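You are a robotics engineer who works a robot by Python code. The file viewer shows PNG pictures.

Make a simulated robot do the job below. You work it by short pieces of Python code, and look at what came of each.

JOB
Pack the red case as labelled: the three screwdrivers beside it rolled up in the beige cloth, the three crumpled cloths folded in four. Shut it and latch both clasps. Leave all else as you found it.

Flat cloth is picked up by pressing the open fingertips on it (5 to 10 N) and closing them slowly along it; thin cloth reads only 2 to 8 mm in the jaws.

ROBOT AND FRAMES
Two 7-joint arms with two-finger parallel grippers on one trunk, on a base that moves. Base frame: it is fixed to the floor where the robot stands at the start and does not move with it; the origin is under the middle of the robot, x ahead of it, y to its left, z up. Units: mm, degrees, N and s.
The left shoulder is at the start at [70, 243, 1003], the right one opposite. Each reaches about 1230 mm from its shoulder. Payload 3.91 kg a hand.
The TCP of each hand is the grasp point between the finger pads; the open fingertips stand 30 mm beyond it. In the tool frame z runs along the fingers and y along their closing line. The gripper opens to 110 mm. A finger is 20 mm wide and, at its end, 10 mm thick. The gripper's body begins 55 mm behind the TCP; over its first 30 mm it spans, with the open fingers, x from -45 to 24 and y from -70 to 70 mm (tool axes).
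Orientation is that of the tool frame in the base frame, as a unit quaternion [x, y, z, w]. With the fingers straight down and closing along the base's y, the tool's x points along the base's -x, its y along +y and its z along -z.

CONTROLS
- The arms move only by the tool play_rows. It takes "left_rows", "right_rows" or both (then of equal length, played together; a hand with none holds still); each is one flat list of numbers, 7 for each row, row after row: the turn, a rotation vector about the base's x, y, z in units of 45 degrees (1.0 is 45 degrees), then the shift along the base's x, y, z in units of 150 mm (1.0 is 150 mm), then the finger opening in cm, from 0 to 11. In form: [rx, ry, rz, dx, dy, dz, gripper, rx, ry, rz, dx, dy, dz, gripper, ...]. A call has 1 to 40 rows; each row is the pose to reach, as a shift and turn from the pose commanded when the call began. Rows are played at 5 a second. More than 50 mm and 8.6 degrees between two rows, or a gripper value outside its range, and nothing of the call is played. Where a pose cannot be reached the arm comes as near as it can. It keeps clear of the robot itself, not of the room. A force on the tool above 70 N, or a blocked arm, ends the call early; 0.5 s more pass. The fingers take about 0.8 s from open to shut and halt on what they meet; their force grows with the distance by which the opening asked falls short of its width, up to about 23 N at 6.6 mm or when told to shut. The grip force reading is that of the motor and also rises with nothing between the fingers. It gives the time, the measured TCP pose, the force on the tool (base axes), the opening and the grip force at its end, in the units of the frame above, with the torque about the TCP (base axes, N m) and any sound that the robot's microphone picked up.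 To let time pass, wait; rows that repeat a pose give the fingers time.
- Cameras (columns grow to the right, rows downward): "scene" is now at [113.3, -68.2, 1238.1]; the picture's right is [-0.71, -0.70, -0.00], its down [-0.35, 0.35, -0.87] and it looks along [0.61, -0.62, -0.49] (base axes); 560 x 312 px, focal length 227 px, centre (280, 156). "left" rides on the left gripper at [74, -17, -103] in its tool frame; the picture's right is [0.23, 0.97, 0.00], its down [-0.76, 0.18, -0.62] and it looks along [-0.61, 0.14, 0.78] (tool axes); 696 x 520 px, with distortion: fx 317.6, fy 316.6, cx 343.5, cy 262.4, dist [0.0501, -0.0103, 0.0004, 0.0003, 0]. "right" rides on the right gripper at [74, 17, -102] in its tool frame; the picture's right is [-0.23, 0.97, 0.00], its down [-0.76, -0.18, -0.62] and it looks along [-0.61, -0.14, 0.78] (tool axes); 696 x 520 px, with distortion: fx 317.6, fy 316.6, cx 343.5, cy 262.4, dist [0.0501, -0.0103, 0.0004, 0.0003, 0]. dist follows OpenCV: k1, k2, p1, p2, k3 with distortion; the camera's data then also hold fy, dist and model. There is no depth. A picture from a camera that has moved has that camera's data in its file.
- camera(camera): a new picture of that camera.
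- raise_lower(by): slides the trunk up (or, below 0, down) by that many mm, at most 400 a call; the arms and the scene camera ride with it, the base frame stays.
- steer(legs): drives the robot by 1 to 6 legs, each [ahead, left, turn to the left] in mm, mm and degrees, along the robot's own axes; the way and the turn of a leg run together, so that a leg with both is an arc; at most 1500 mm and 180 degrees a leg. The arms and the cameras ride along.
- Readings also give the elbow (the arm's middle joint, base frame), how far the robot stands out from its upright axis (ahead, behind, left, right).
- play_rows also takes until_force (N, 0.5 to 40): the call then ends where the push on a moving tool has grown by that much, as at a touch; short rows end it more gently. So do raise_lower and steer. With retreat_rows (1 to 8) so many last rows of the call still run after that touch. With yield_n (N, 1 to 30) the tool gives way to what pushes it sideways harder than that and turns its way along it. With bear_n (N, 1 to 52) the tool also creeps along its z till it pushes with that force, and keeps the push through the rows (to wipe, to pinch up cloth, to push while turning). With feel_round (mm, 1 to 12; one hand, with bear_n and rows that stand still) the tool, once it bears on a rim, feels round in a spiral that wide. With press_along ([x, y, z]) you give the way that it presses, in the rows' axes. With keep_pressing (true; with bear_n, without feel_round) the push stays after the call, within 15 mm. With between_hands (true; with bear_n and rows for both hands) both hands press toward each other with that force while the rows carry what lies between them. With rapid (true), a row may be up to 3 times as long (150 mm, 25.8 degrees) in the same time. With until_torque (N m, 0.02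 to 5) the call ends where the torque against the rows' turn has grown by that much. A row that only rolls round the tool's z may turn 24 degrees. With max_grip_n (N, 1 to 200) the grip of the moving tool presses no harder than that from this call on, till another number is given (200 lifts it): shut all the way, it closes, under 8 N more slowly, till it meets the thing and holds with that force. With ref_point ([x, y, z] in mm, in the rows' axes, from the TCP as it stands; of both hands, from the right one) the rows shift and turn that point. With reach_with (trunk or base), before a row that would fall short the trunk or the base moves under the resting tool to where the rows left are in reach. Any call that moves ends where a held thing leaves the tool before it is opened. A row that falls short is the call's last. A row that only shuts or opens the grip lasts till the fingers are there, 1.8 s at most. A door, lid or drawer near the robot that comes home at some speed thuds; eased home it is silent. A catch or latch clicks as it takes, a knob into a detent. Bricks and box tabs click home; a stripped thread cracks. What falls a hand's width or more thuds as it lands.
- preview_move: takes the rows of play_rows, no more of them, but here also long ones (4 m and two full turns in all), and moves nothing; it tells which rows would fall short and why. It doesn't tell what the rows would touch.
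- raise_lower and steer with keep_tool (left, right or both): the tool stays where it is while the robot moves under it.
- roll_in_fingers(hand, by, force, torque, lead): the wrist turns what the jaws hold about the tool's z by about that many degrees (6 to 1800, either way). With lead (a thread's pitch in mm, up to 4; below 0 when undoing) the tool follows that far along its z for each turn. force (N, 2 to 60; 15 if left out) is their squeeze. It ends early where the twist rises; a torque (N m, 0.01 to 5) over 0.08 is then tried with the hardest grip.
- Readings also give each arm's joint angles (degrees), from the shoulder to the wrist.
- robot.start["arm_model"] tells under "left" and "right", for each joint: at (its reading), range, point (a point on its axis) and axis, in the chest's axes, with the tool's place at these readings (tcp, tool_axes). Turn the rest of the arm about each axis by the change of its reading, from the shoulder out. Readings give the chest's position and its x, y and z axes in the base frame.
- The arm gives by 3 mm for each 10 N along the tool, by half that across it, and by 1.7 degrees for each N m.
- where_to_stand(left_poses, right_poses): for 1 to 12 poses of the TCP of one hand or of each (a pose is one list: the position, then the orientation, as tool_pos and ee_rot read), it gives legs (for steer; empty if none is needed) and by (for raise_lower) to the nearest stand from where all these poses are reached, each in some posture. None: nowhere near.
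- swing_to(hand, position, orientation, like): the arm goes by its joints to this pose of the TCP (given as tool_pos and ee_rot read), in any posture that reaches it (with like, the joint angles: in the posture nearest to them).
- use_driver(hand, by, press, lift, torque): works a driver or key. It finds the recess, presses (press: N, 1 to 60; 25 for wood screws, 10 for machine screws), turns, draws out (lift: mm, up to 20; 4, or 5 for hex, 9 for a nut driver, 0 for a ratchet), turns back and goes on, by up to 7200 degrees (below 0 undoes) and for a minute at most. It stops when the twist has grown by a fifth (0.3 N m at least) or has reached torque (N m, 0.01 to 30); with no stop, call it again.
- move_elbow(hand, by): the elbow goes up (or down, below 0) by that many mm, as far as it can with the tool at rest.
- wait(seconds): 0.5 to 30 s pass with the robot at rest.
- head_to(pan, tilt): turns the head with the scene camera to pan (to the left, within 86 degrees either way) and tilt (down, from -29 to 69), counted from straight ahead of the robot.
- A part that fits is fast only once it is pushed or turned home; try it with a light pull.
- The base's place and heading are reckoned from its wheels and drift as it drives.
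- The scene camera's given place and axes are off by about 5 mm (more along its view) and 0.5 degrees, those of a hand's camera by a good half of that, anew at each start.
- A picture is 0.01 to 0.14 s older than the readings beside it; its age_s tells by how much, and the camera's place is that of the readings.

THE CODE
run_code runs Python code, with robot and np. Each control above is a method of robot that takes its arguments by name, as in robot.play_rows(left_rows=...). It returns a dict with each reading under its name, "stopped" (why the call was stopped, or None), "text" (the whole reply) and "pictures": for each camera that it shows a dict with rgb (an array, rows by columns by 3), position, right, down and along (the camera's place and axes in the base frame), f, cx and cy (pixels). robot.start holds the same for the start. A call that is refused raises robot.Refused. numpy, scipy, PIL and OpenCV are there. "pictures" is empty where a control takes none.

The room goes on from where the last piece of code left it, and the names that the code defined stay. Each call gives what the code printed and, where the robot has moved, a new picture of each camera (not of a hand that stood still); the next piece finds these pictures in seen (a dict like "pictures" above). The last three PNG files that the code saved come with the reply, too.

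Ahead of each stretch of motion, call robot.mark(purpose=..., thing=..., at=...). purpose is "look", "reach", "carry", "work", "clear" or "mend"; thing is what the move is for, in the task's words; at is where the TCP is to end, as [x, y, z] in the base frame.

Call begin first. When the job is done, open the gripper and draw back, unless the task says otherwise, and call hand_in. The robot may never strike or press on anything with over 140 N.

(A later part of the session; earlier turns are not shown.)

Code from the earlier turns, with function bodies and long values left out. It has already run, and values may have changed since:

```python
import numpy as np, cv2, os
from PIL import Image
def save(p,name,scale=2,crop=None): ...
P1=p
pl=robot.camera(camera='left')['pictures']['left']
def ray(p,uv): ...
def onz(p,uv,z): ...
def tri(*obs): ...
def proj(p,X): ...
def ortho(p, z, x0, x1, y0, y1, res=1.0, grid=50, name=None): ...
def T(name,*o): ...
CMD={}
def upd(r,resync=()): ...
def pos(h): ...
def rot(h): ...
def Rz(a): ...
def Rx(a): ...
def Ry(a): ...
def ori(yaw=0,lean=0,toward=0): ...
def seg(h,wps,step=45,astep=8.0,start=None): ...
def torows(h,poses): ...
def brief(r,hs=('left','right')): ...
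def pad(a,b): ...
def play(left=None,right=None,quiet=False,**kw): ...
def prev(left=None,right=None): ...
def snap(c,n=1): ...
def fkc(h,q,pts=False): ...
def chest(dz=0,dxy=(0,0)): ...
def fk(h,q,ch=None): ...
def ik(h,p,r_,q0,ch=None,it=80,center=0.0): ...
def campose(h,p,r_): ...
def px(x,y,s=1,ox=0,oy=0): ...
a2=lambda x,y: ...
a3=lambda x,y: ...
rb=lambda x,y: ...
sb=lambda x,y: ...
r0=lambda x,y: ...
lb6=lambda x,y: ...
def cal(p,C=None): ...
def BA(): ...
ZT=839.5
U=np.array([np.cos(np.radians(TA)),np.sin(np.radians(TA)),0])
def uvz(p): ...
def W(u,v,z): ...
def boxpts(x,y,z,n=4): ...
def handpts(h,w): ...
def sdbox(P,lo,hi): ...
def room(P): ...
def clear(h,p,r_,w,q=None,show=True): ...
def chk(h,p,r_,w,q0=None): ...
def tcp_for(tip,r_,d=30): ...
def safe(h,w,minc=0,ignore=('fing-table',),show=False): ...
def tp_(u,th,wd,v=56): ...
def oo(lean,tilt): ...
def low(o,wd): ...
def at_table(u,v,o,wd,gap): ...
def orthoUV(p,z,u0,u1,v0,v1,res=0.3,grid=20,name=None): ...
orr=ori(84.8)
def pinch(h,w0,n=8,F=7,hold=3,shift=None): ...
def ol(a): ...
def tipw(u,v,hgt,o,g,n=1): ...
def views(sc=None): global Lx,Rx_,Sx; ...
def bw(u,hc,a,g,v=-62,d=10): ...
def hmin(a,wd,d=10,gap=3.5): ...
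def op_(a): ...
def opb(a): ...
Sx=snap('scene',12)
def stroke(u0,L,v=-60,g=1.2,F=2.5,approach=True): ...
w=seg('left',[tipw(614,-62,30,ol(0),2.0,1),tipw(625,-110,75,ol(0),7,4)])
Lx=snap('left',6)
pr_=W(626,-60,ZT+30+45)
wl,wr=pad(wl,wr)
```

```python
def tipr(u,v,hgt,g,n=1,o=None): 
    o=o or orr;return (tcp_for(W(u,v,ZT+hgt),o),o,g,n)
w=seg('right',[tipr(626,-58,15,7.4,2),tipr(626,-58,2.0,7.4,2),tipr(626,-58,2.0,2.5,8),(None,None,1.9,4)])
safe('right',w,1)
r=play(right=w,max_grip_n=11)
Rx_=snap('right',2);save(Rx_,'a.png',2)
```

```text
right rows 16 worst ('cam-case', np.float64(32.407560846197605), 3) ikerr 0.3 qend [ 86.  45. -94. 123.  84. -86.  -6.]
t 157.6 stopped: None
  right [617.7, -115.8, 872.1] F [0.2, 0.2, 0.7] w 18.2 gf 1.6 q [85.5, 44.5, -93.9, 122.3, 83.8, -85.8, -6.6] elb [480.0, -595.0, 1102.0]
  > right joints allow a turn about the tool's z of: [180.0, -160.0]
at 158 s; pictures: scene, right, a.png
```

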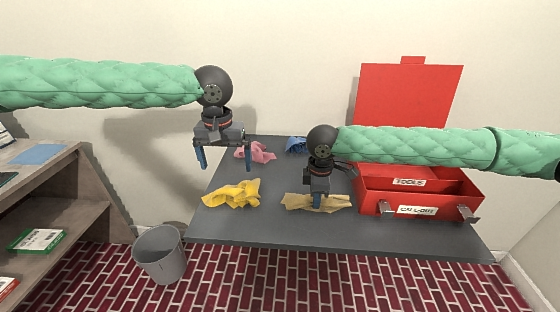

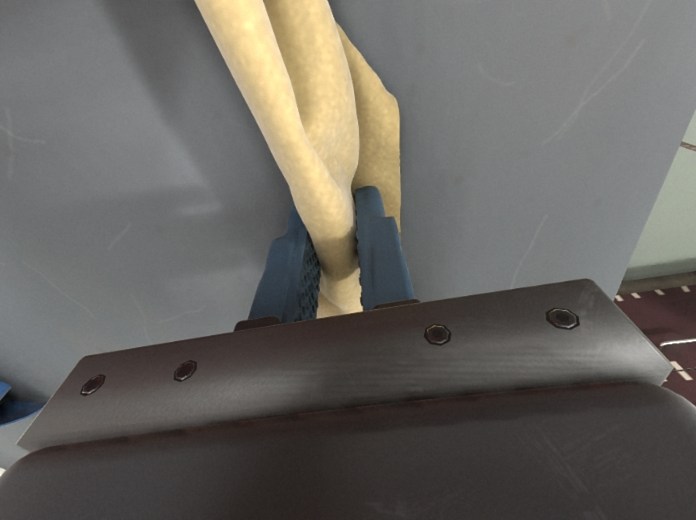

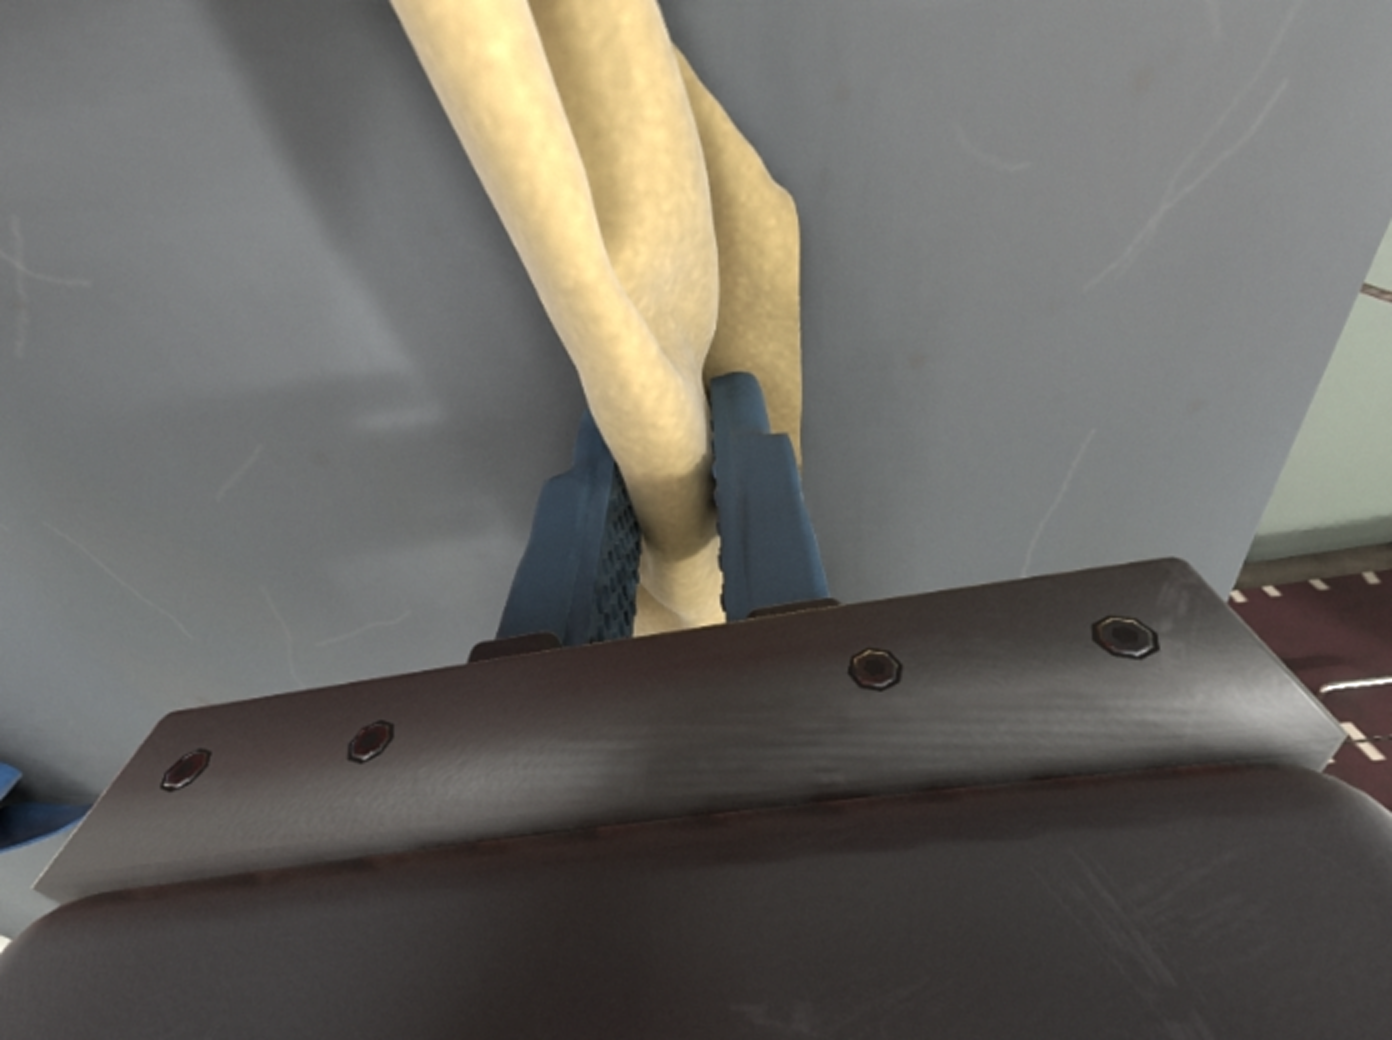

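```python
r=play(right=seg('right',[(None,None,1.1,4)]),max_grip_n=9)
robot.mark(purpose="carry",thing="the roll of screwdrivers",at=[float(v) for v in W(640,-333,ZT+48)])
w=seg('right',[tipr(620,-58,25,1.1,2),tipr(590,-60,110,1.1,4)])
r=play(right=w)
views((230,120,400,250))
```

```text
t 159.3 stopped: None
  right [617.9, -115.1, 872.1] F [-0.3, -0.4, 2.2] w 13.5 gf 8.2 q [85.5, 44.5, -93.8, 122.2, 83.7, -85.8, -6.5] elb [481.0, -595.0, 1102.0]
  > right joints allow a turn about the tool's z of: [180.0, -160.0]
t 161.1 stopped: None
  right [581.9, -113.8, 979.8] F [0.1, -0.2, -0.7] w 13.5 gf 7.9 q [92.8, 45.6, -88.8, 127.3, 93.6, -91.3, -2.9] elb [475.0, -603.0, 1155.0]
  > right joints allow a turn about the tool's z of: [170.0, -170.0]
at 161 s; pictures: scene, right, a.png, b.png, c.png
```

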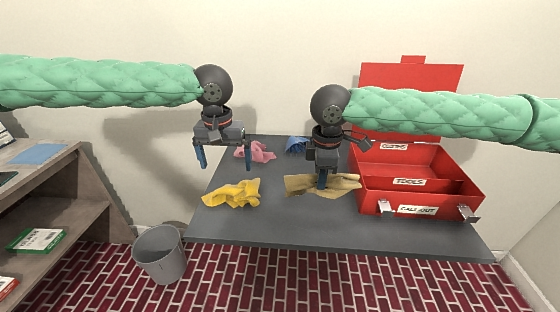

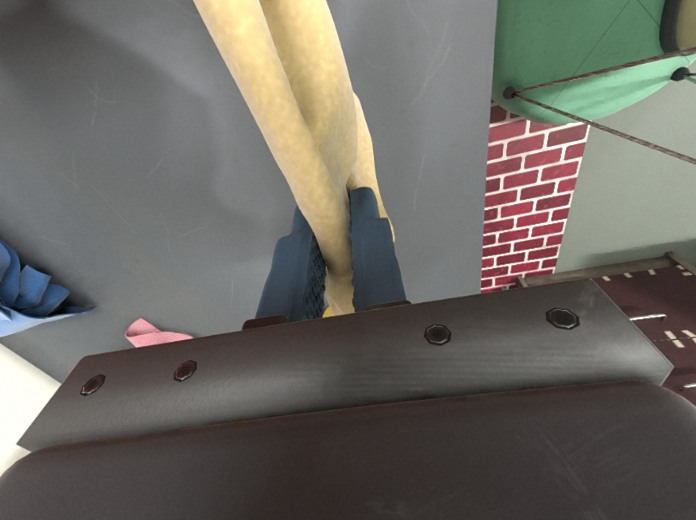

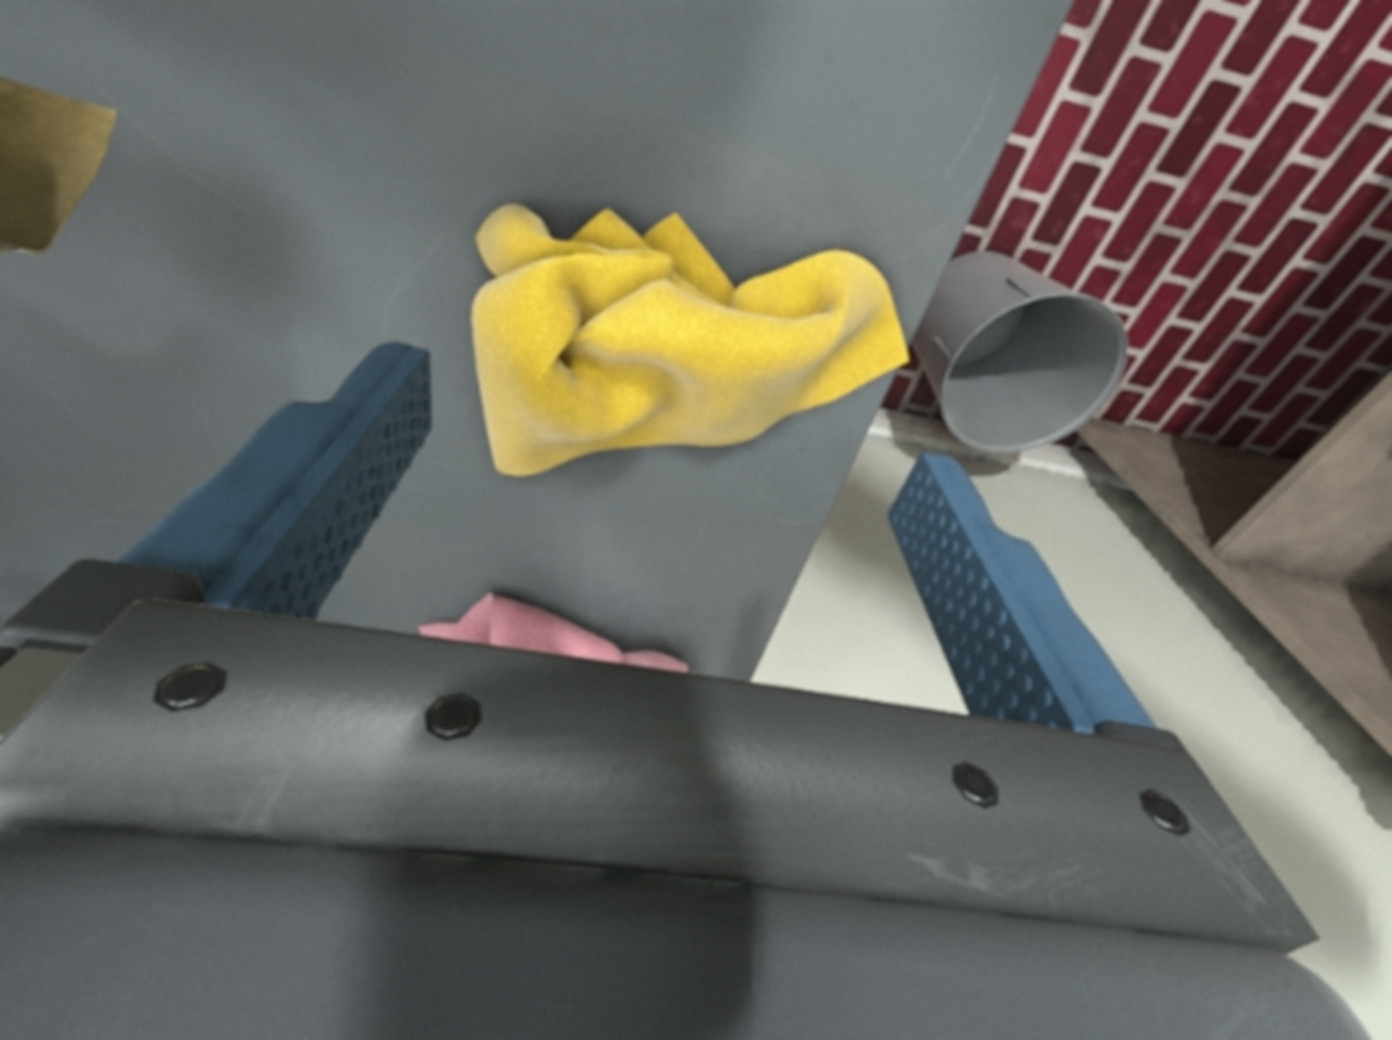

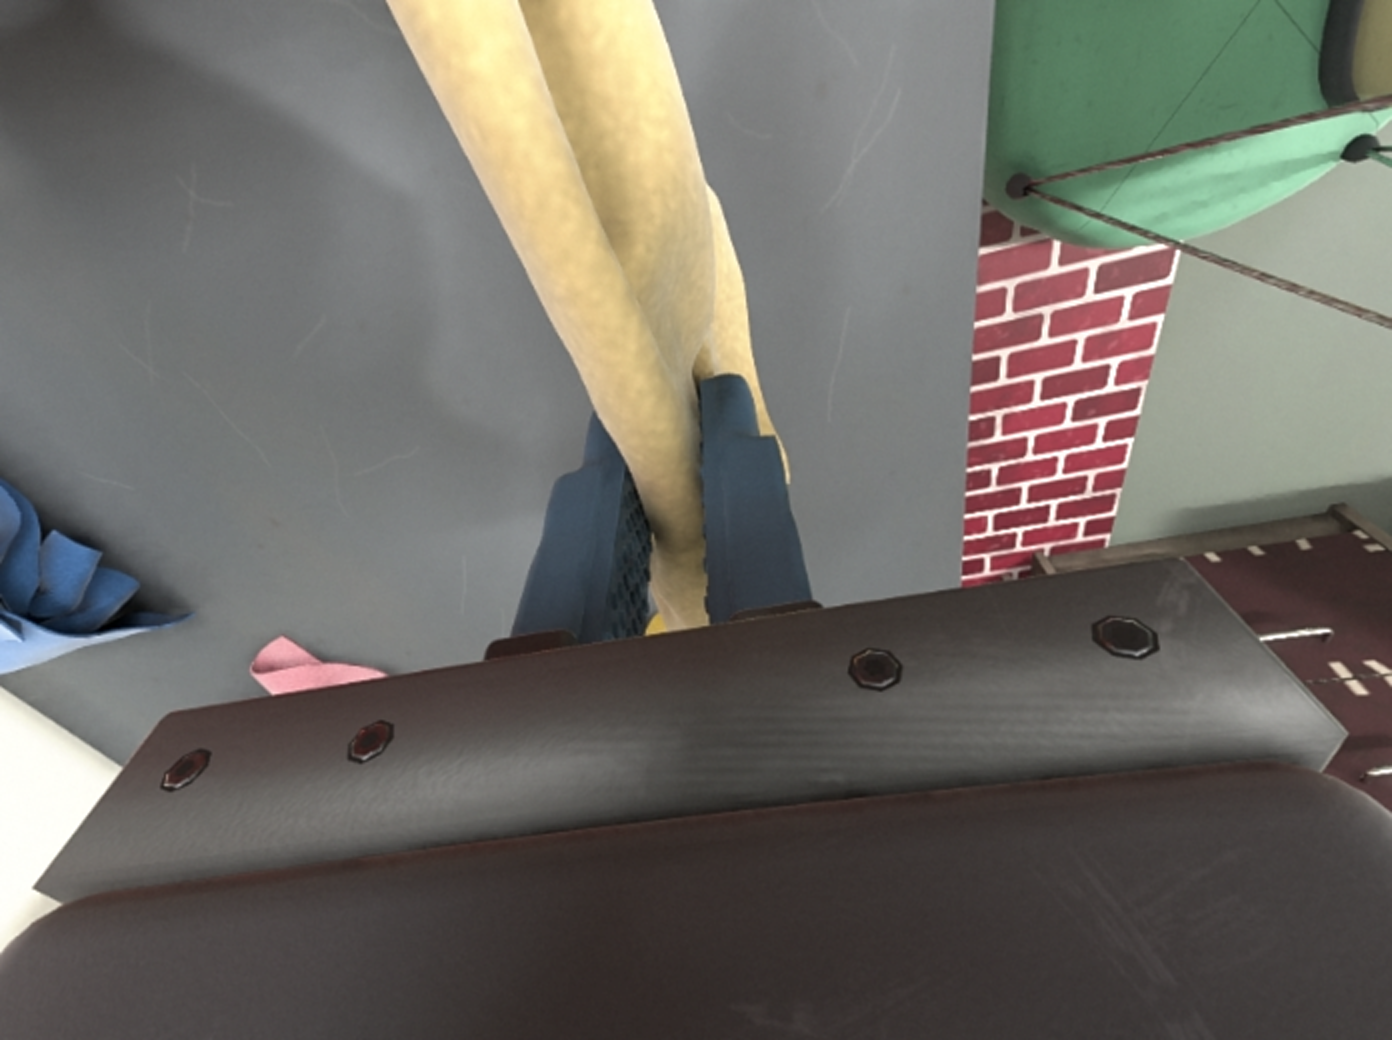

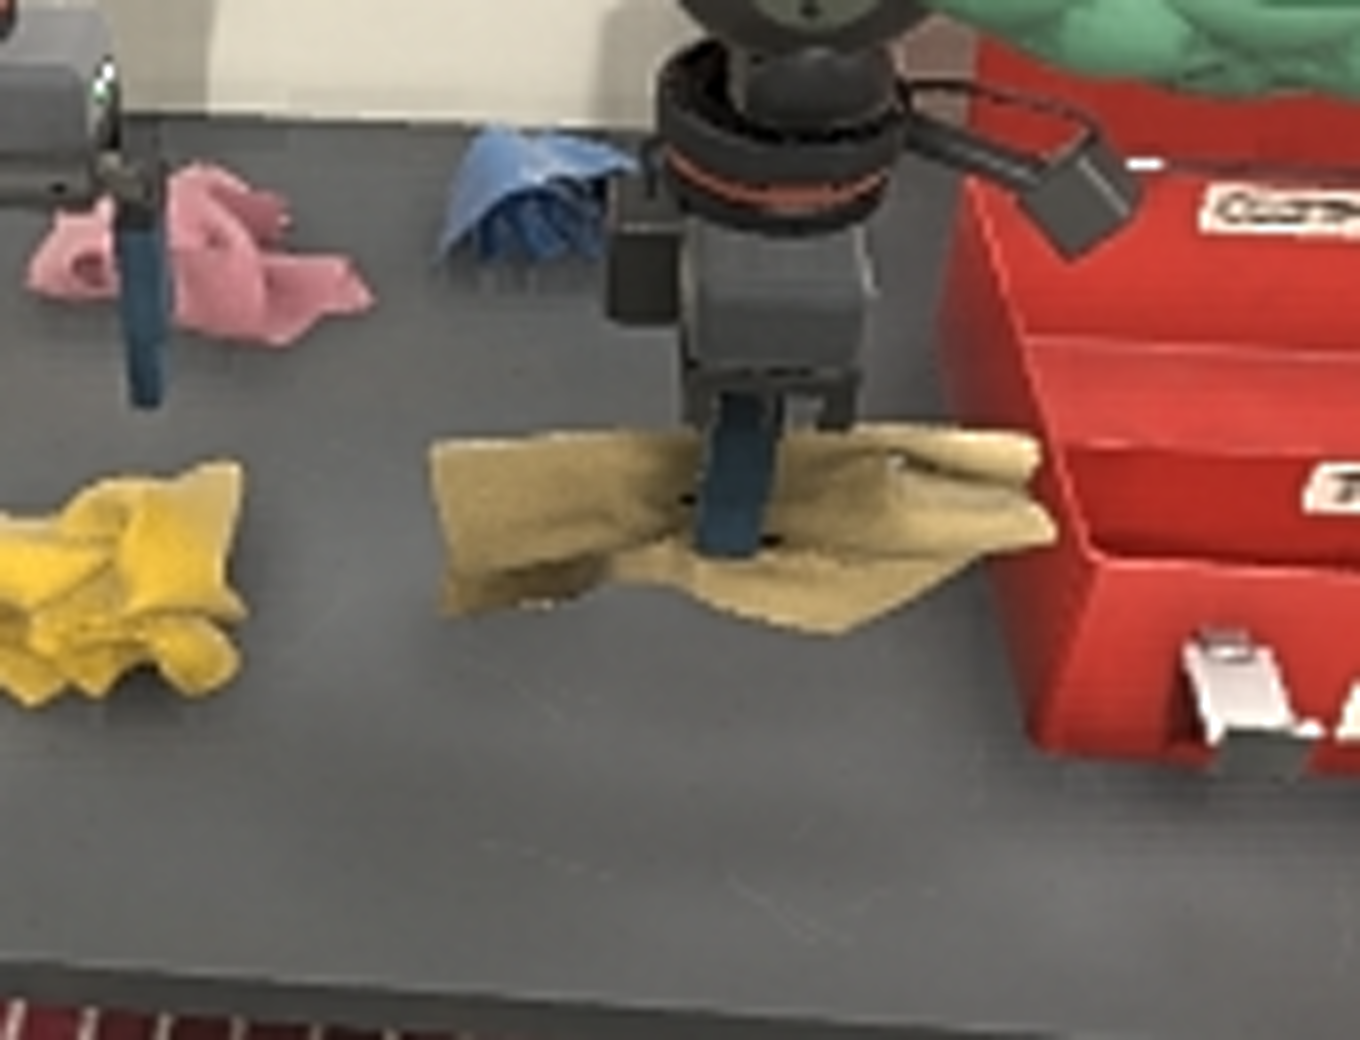

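```python
w=seg('right',[tipr(595,-90,150,1.1,2),tipr(615,-300,155,1.1),tipr(626,-330,130,1.1),tipr(626,-330,60,1.1,3),tipr(631,-330,35,1.1,2),tipr(637,-330,21,1.1,2)],step=38)
safe('right',w,1,ignore=('fing-table','fing-case'))
r=play(right=w)
r=play(right=seg('right',[tipr(635,-330,17.5,1.1,2)]),until_force=4)
views((340,130,500,250))
```

```text
right rows 17 worst ('body-case', np.float64(5.5), 16) ikerr 0.2 qend [ 86.  73. -92. 124.  86. -86. -34.]
t 165.7 stopped: None
  right [604.0, -387.3, 890.6] F [0.0, 0.0, -0.8] w 13.5 gf 8.5 q [85.7, 73.1, -92.0, 123.7, 85.7, -85.7, -33.9] elb [262.0, -749.0, 1120.0]
  > right joints allow a turn about the tool's z of: [200.0, -130.0]
t 166.5 stopped: None
  right [602.3, -387.1, 887.7] F [-0.1, 0.0, -0.3] w 13.5 gf 7.9 q [85.4, 73.2, -92.1, 123.9, 85.5, -85.5, -33.8] elb [261.0, -749.0, 1120.0]
  > right joints allow a turn about the tool's z of: [200.0, -130.0]
at 166 s; pictures: scene, right, a.png, b.png, c.png
```

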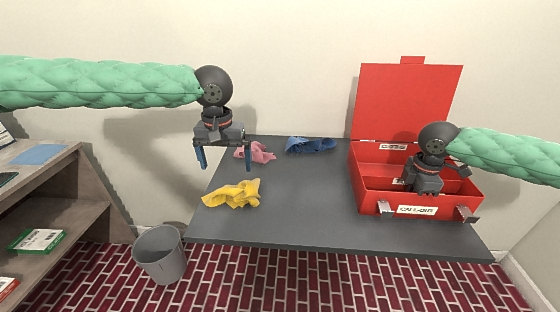

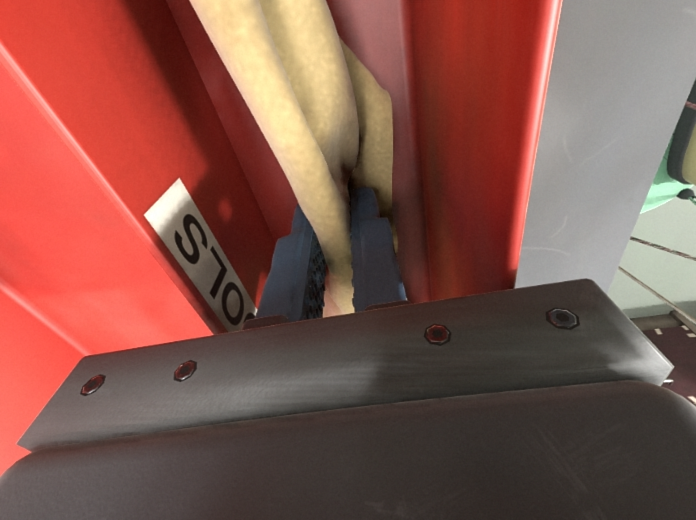

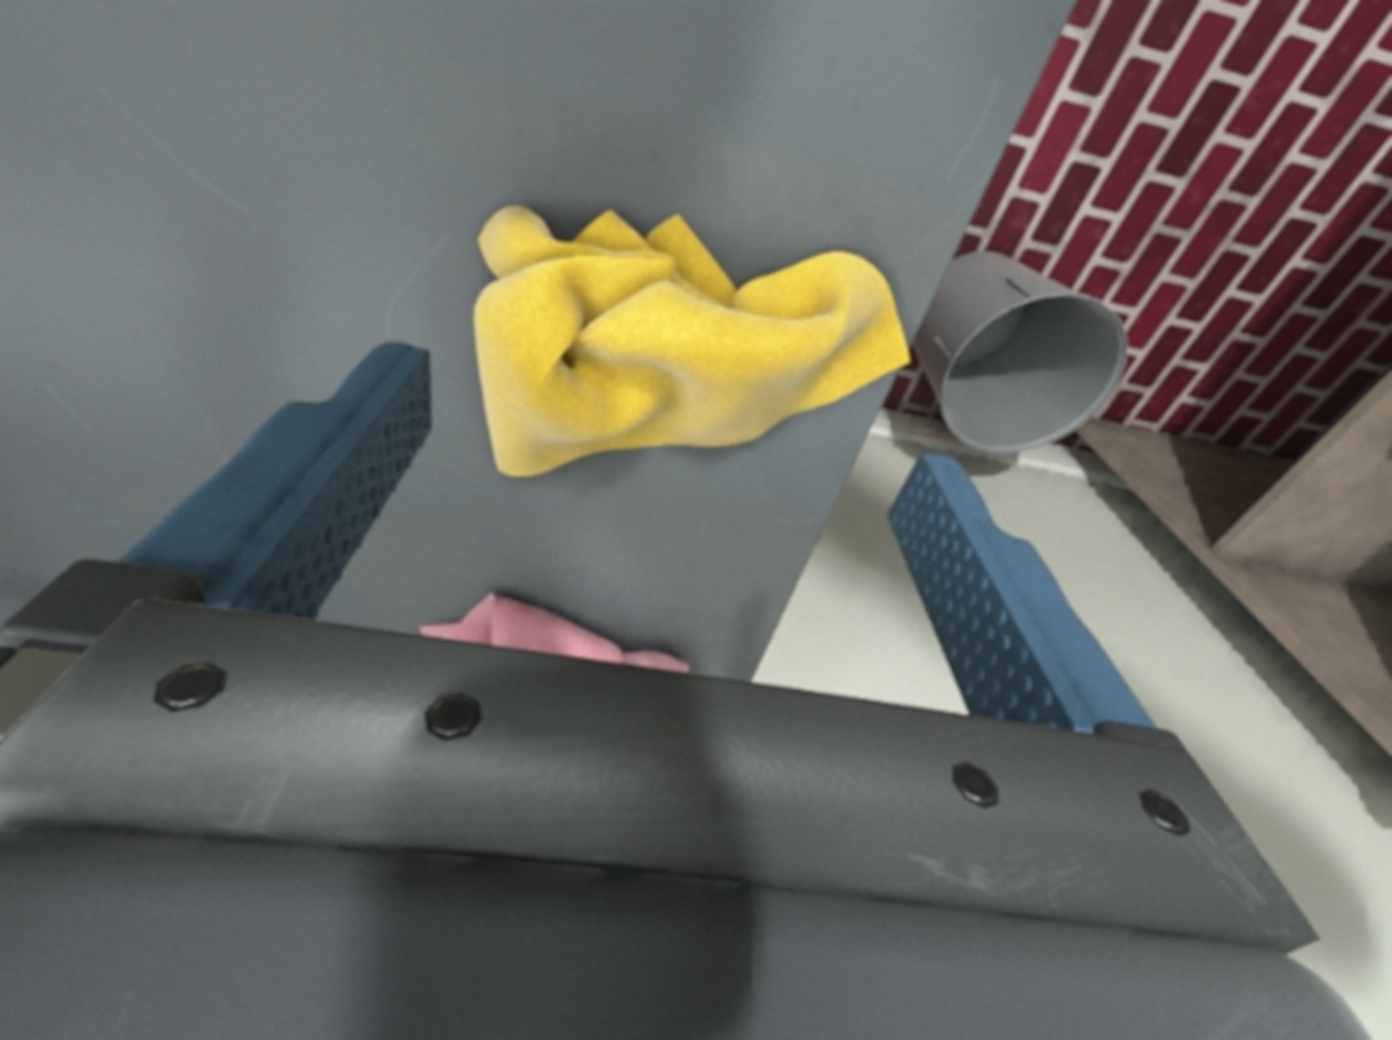

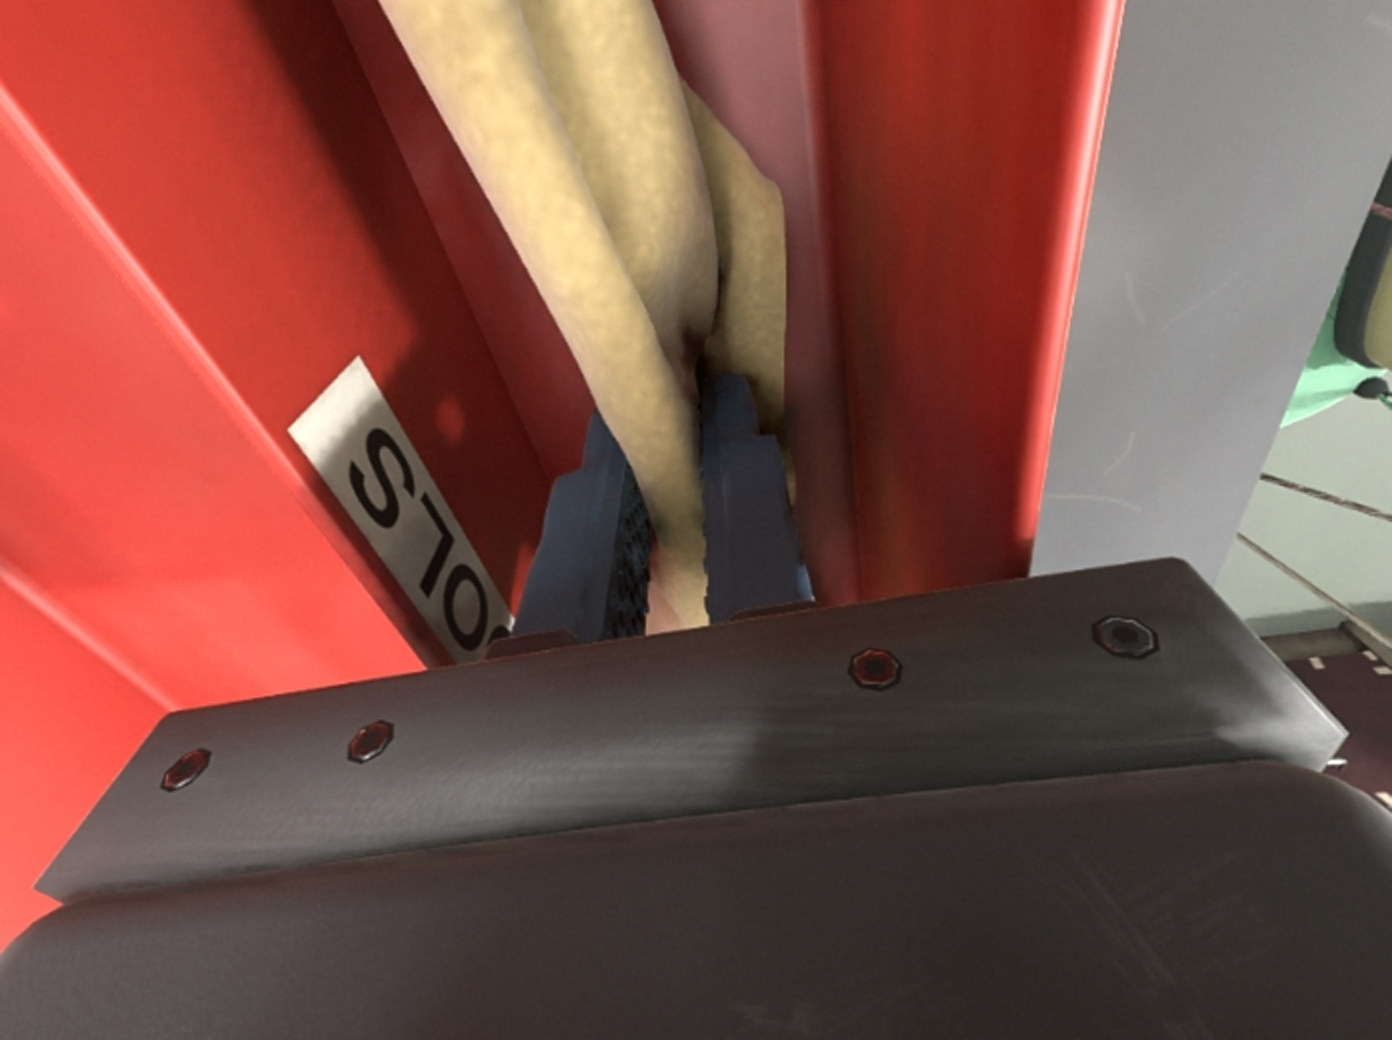

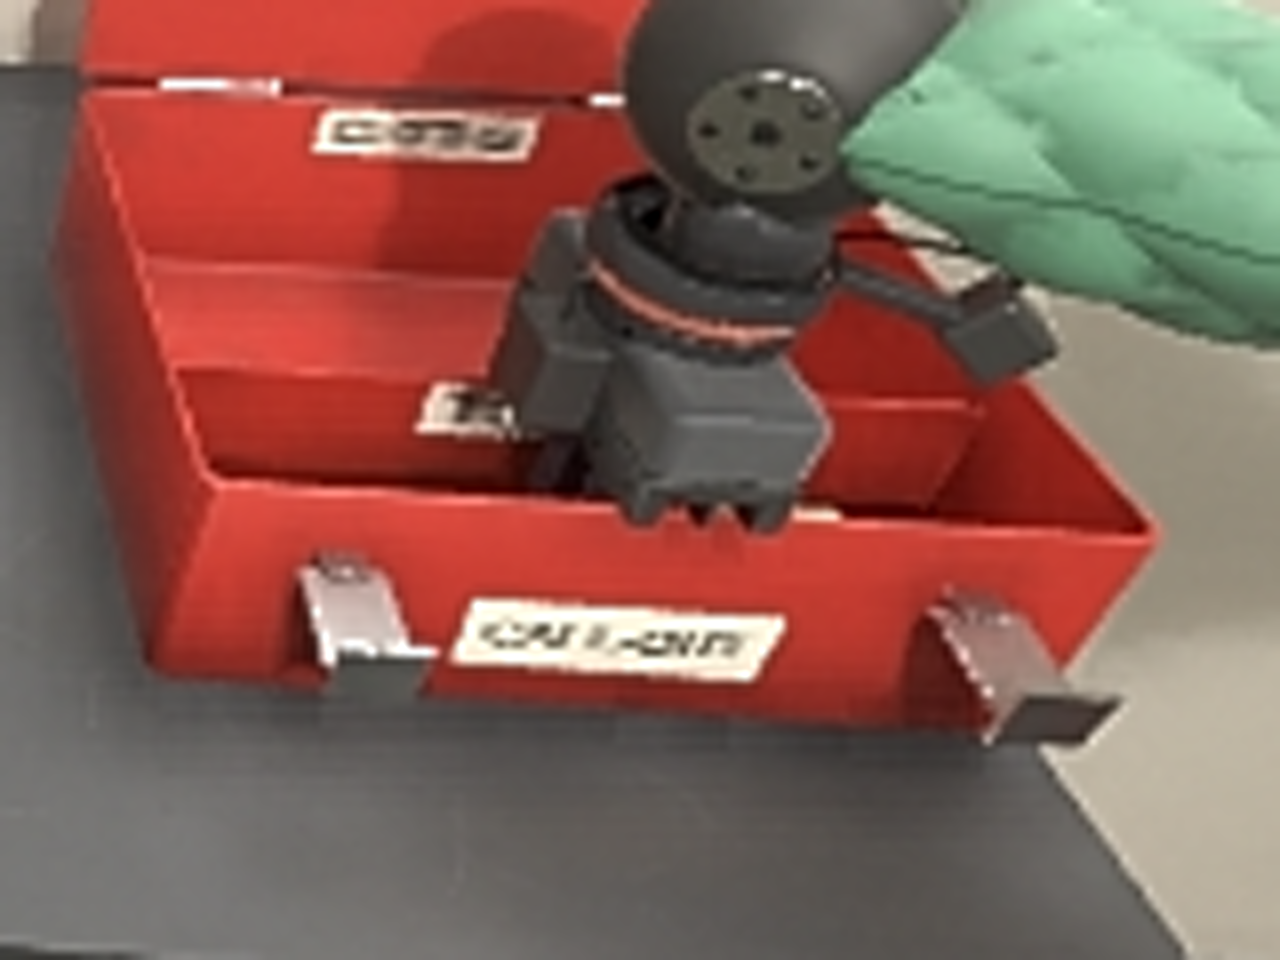

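```python
robot.mark(purpose="clear",thing="the roll of screwdrivers",at=[float(v) for v in W(635,-290,ZT+165)])
w=seg('right',[tipr(634,-330,17.5,3.0,5),(None,None,3.0,1),tipr(634,-330,50,3.0,3),tipr(634,-325,110,3.2,2),tipr(636,-290,135,6.0,2)])
r=play(right=w,max_grip_n=200)
Rx_=snap('right',3);save(Rx_,'a.png',2)
orthoUV(cal(Rx_),ZT+14,570,710,-500,-170,0.25,20,'b.png');
```

```text
t 169.8 stopped: None
  right [606.1, -346.8, 1005.2] F [0.0, -0.2, 0.2] w 60.1 gf 0.1 q [92.5, 69.3, -86.0, 124.5, 94.7, -94.7, -29.2] elb [295.0, -735.0, 1150.0]
  > right joints allow a turn about the tool's z of: [200.0, -140.0]
at 170 s; pictures: scene, right, a.png, b.png
```

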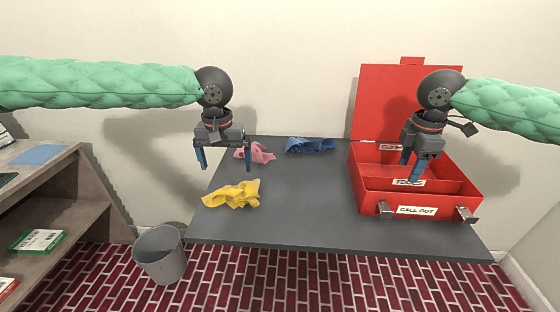

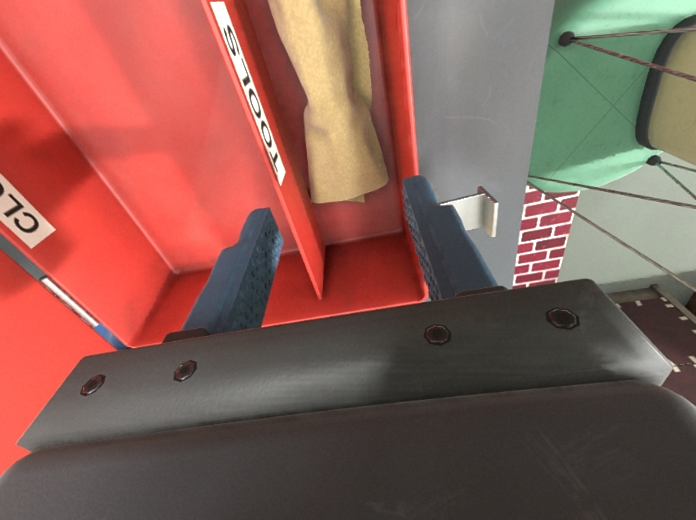

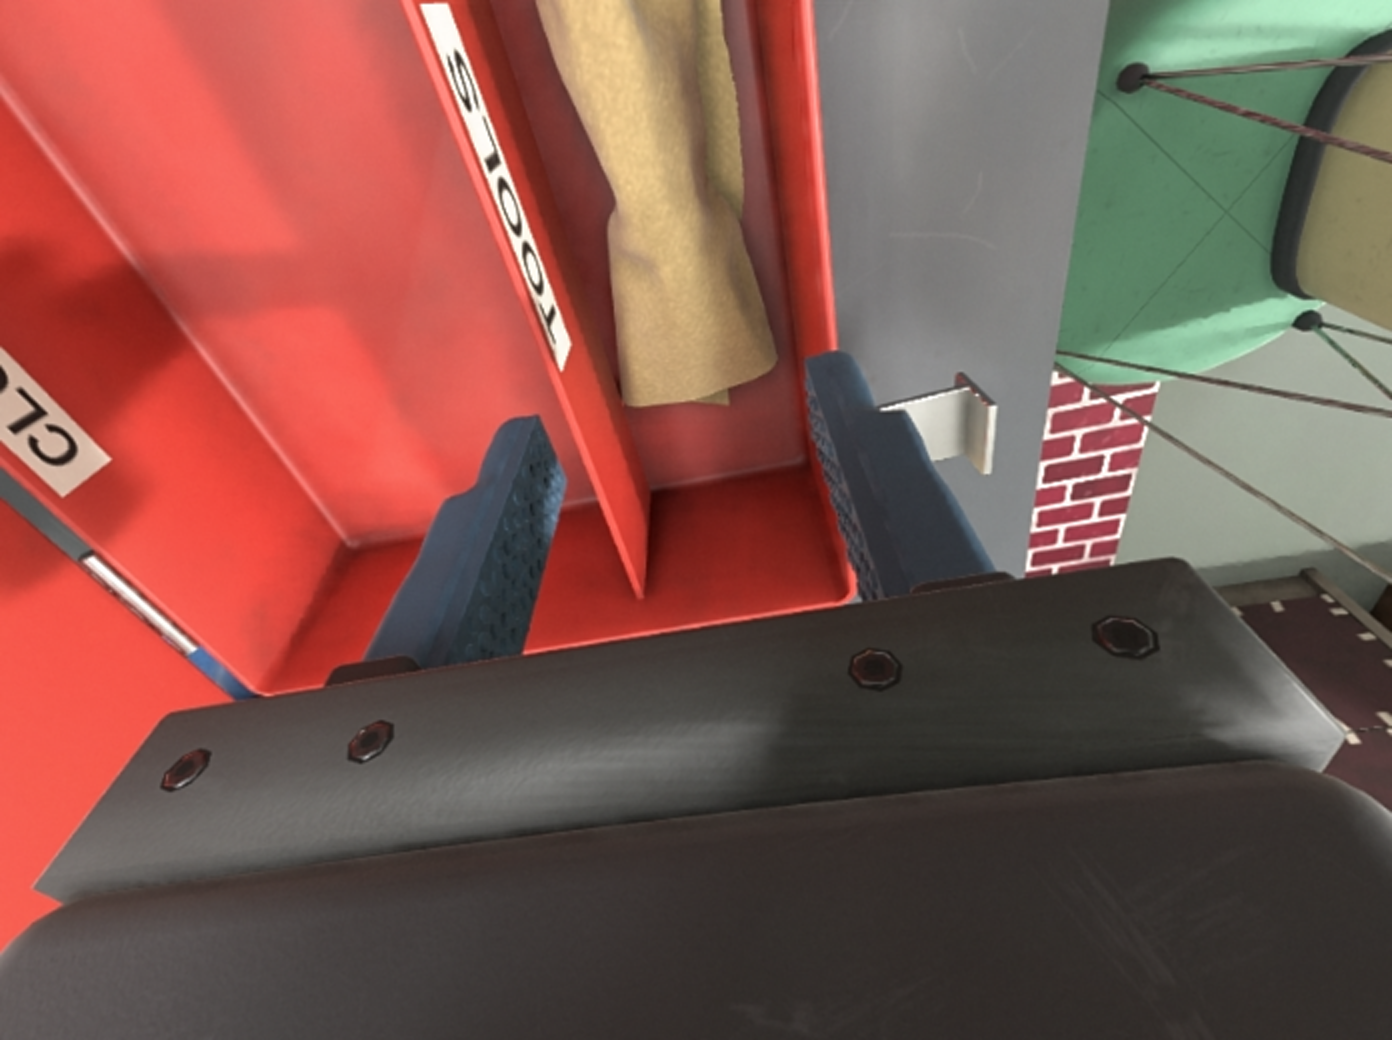

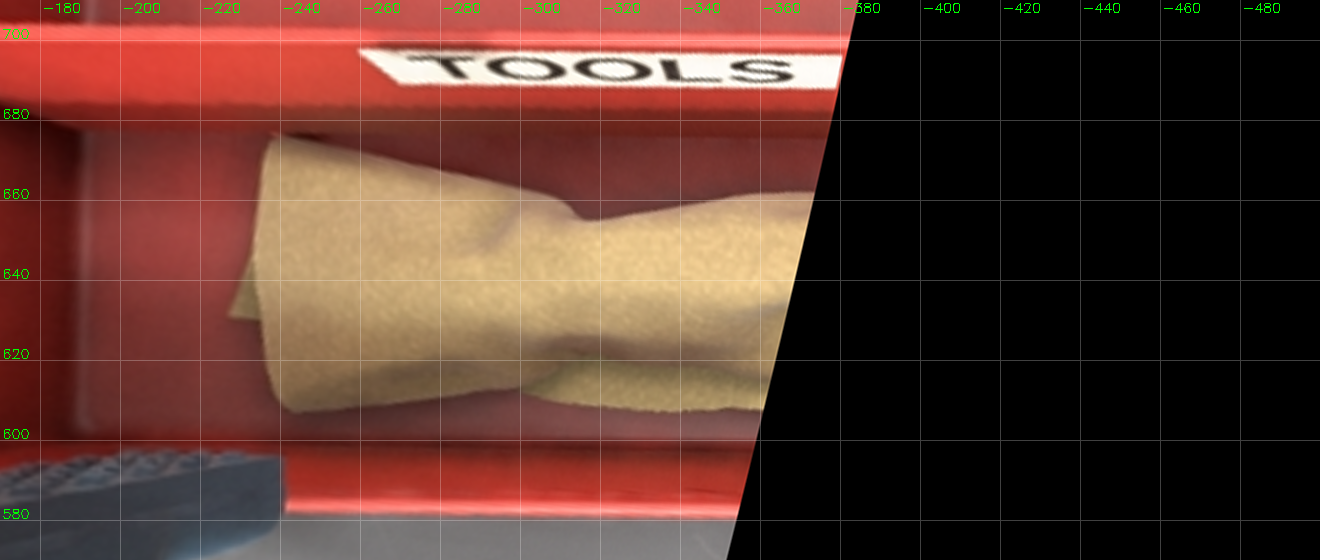

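```python
def sharp(im,a=1.2,s=1.5,gam=1.0):
    im=im.astype(np.float32);im=im+a*(im-cv2.GaussianBlur(im,(0,0),s))
    return (255*(np.clip(im,0,255)/255)**gam).astype(np.uint8)
def zoom(p,name,crop,s=None,a=1.0,gam=1.0,ticks=True):
    s=s or min(1300/(crop[2]-crop[0]),1000/(crop[3]-crop[1]))
    im=sharp(p['rgb'],a,1.3,gam)[crop[1]:crop[3],crop[0]:crop[2]]
    im=np.ascontiguousarray(cv2.resize(im,None,fx=s,fy=s,interpolation=cv2.INTER_CUBIC))
    st=10 if s>=7 else 20 if s>=3 else 50
    if ticks:
        for x in range(-(-crop[0]//st)*st,crop[2],st):
            c=int((x-crop[0]+0.5)*s);cv2.line(im,(c,0),(c,8),(0,255,0),1);cv2.putText(im,str(x),(c-12,22),0,0.42,(0,255,0),1)
            for y in range(-(-crop[1]//st)*st,crop[3],st): cv2.circle(im,(c,int((y-crop[1]+0.5)*s)),1,(0,255,0),-1)
        for y in range(-(-crop[1]//st)*st,crop[3],st):
            c=int((y-crop[1]+0.5)*s);cv2.line(im,(0,c),(8,c),(0,255,0),1);cv2.putText(im,str(y),(10,c+4),0,0.42,(0,255,0),1)
    Image.fromarray(im).save(name)
Ly1=snap('left',10);Sy1=snap('scene',10)
zoom(Ly1,'a.png',(220,80,480,260),a=1.8,gam=1.4)
zoom(Sy1,'b.png',(195,170,270,215),a=0.3,gam=1.3)
zoom(P1,'c.png',(185,135,265,182),a=0.3,gam=1.3)
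```

```text
at 170 s; pictures: a.png, b.png, c.png
```

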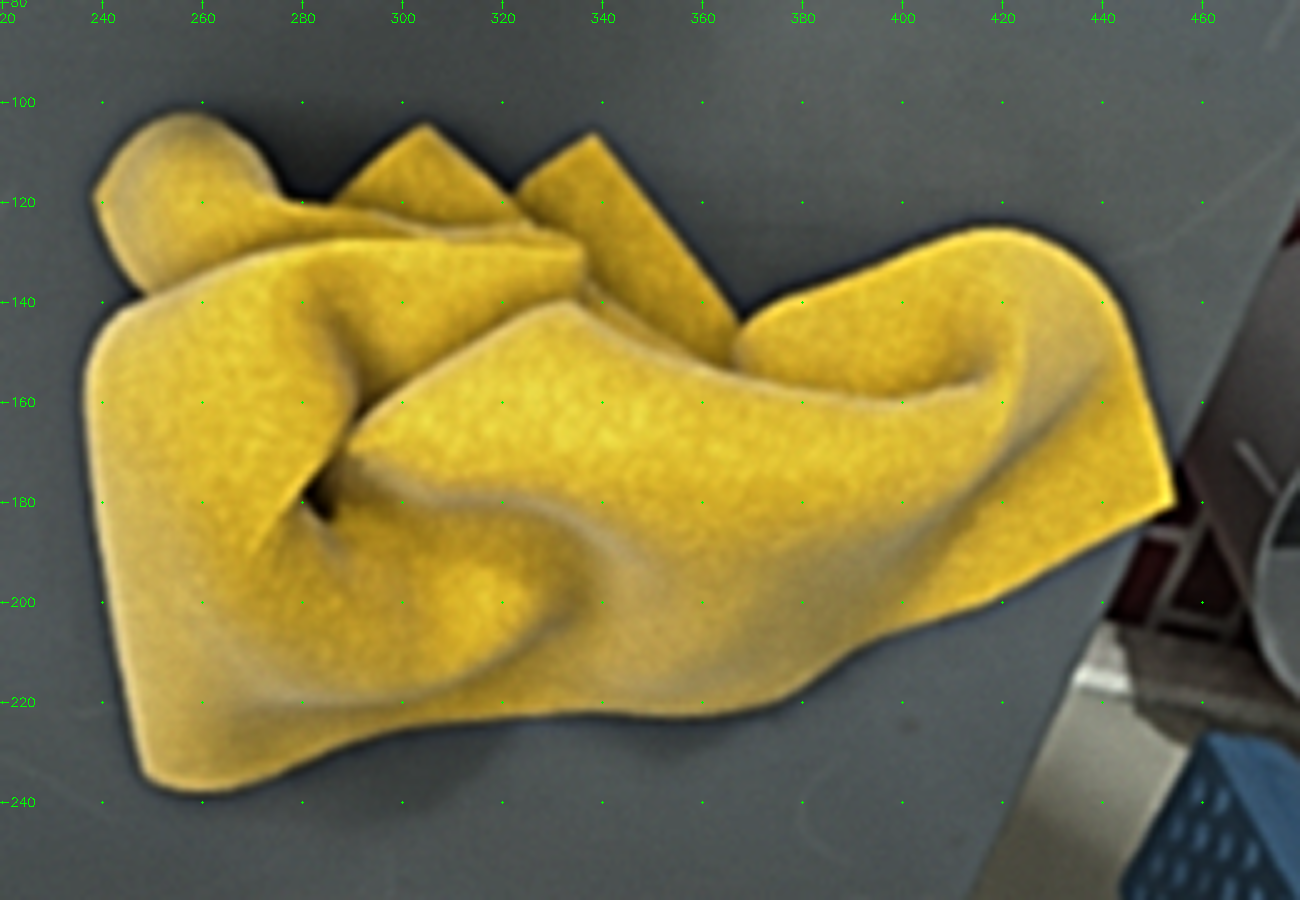

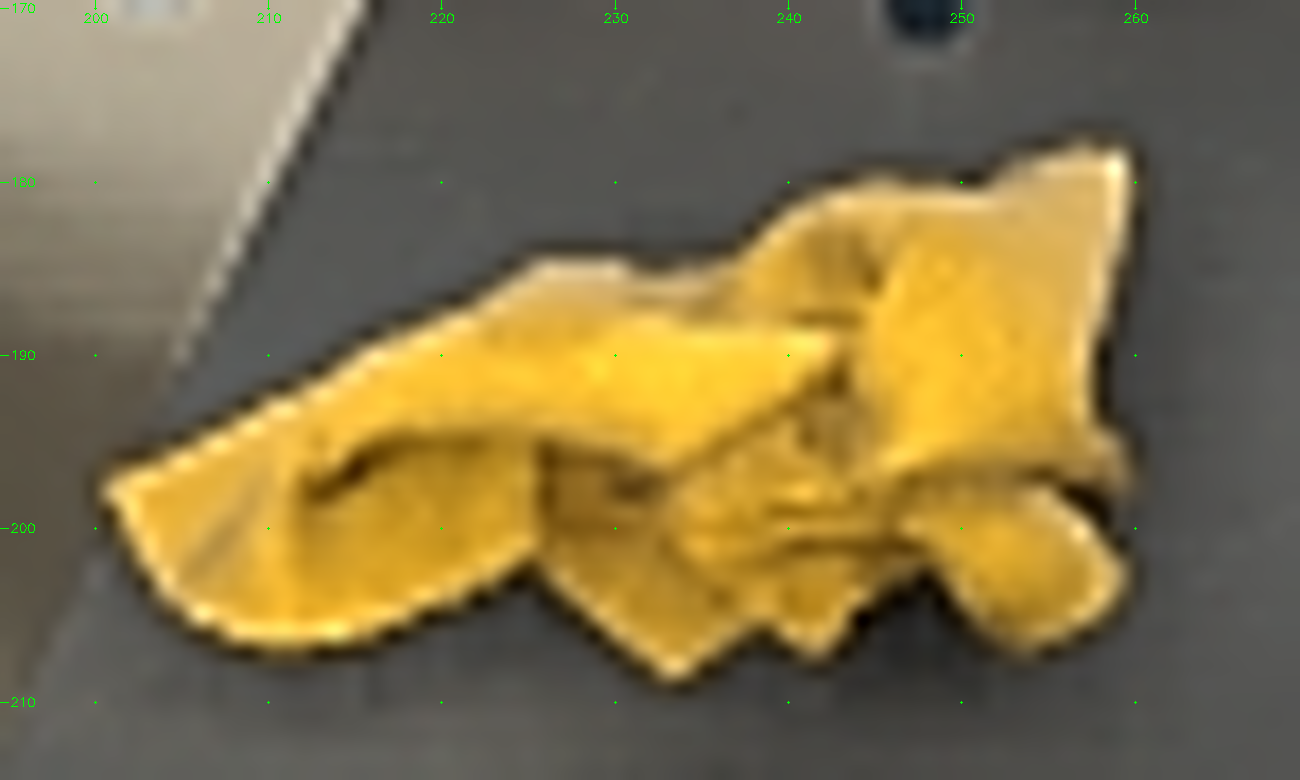

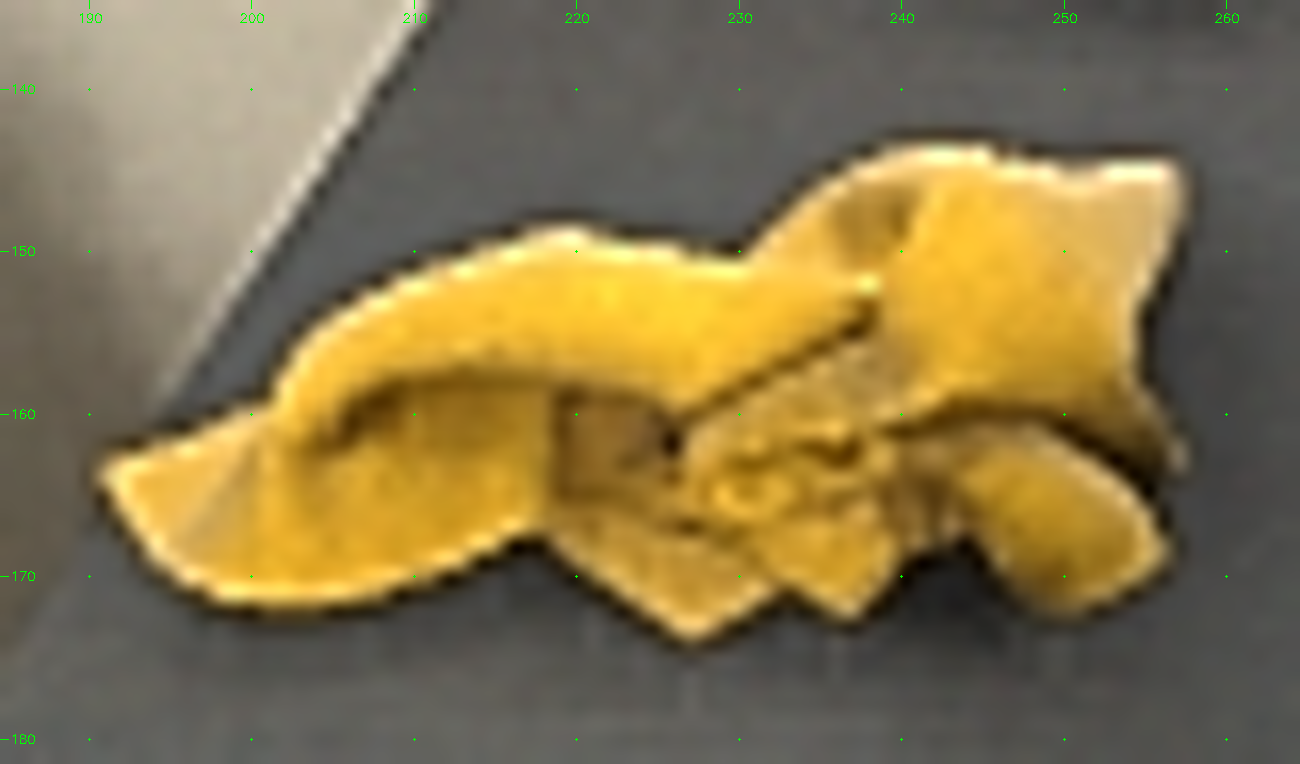

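```python
cL,cS,cP,c0=cal(Ly1),cal(Sy1),cal(P1),cal(pl)
def TU(name,*o):
    X,e=tri(*o);x=uvz(X);print(name,'uvh',(x-[0,0,ZT]).round(1),e);return X
A=TU('A',(cL,(454,180)),(cS,(200.8,198)),(cP,(190.8,164)),(c0,a2(1082,303)))
B=TU('B',(cL,(338.3,106.3)),(cS,(233.6,208.6)),(cP,(227.2,174)),(c0,a2(949,180)))
C=TU('C',(cL,(304.5,104.5)),(cS,(241.6,207.3)),(cP,(236.6,172.6)),(c0,a2(908,173)))
TU('loop',(cL,(425,126)),(cS,(209,206.5)))
TU('top',(cL,(333,140)),(cS,(233,196.5)),(cP,(226,160)))
TU('far',(cL,(250,235)),(cS,(259.5,178.3)),(cP,(257,145)))
orthoUV(cL,ZT+8,560,780,80,320,0.22,20,'a.png');
```

```text
A uvh [623.8 296.1   1. ] [2.1, 0.2, 0.7, 1.5]
B uvh [588.7 182.    1.3] [1.4, 0.4, 0.9, 0.6]
C uvh [592.1 157.3   5.4] [2.0, 1.1, 1.0, 0.6]
loop uvh [585.4 252.2   8. ] [2.9, 2.9]
top uvh [601.7 182.5  38.5] [2.5, 0.6, 2.2]
far uvh [713.7 122.8  15.8] [0.3, 0.5, 0.6]
at 170 s; pictures: a.png
```

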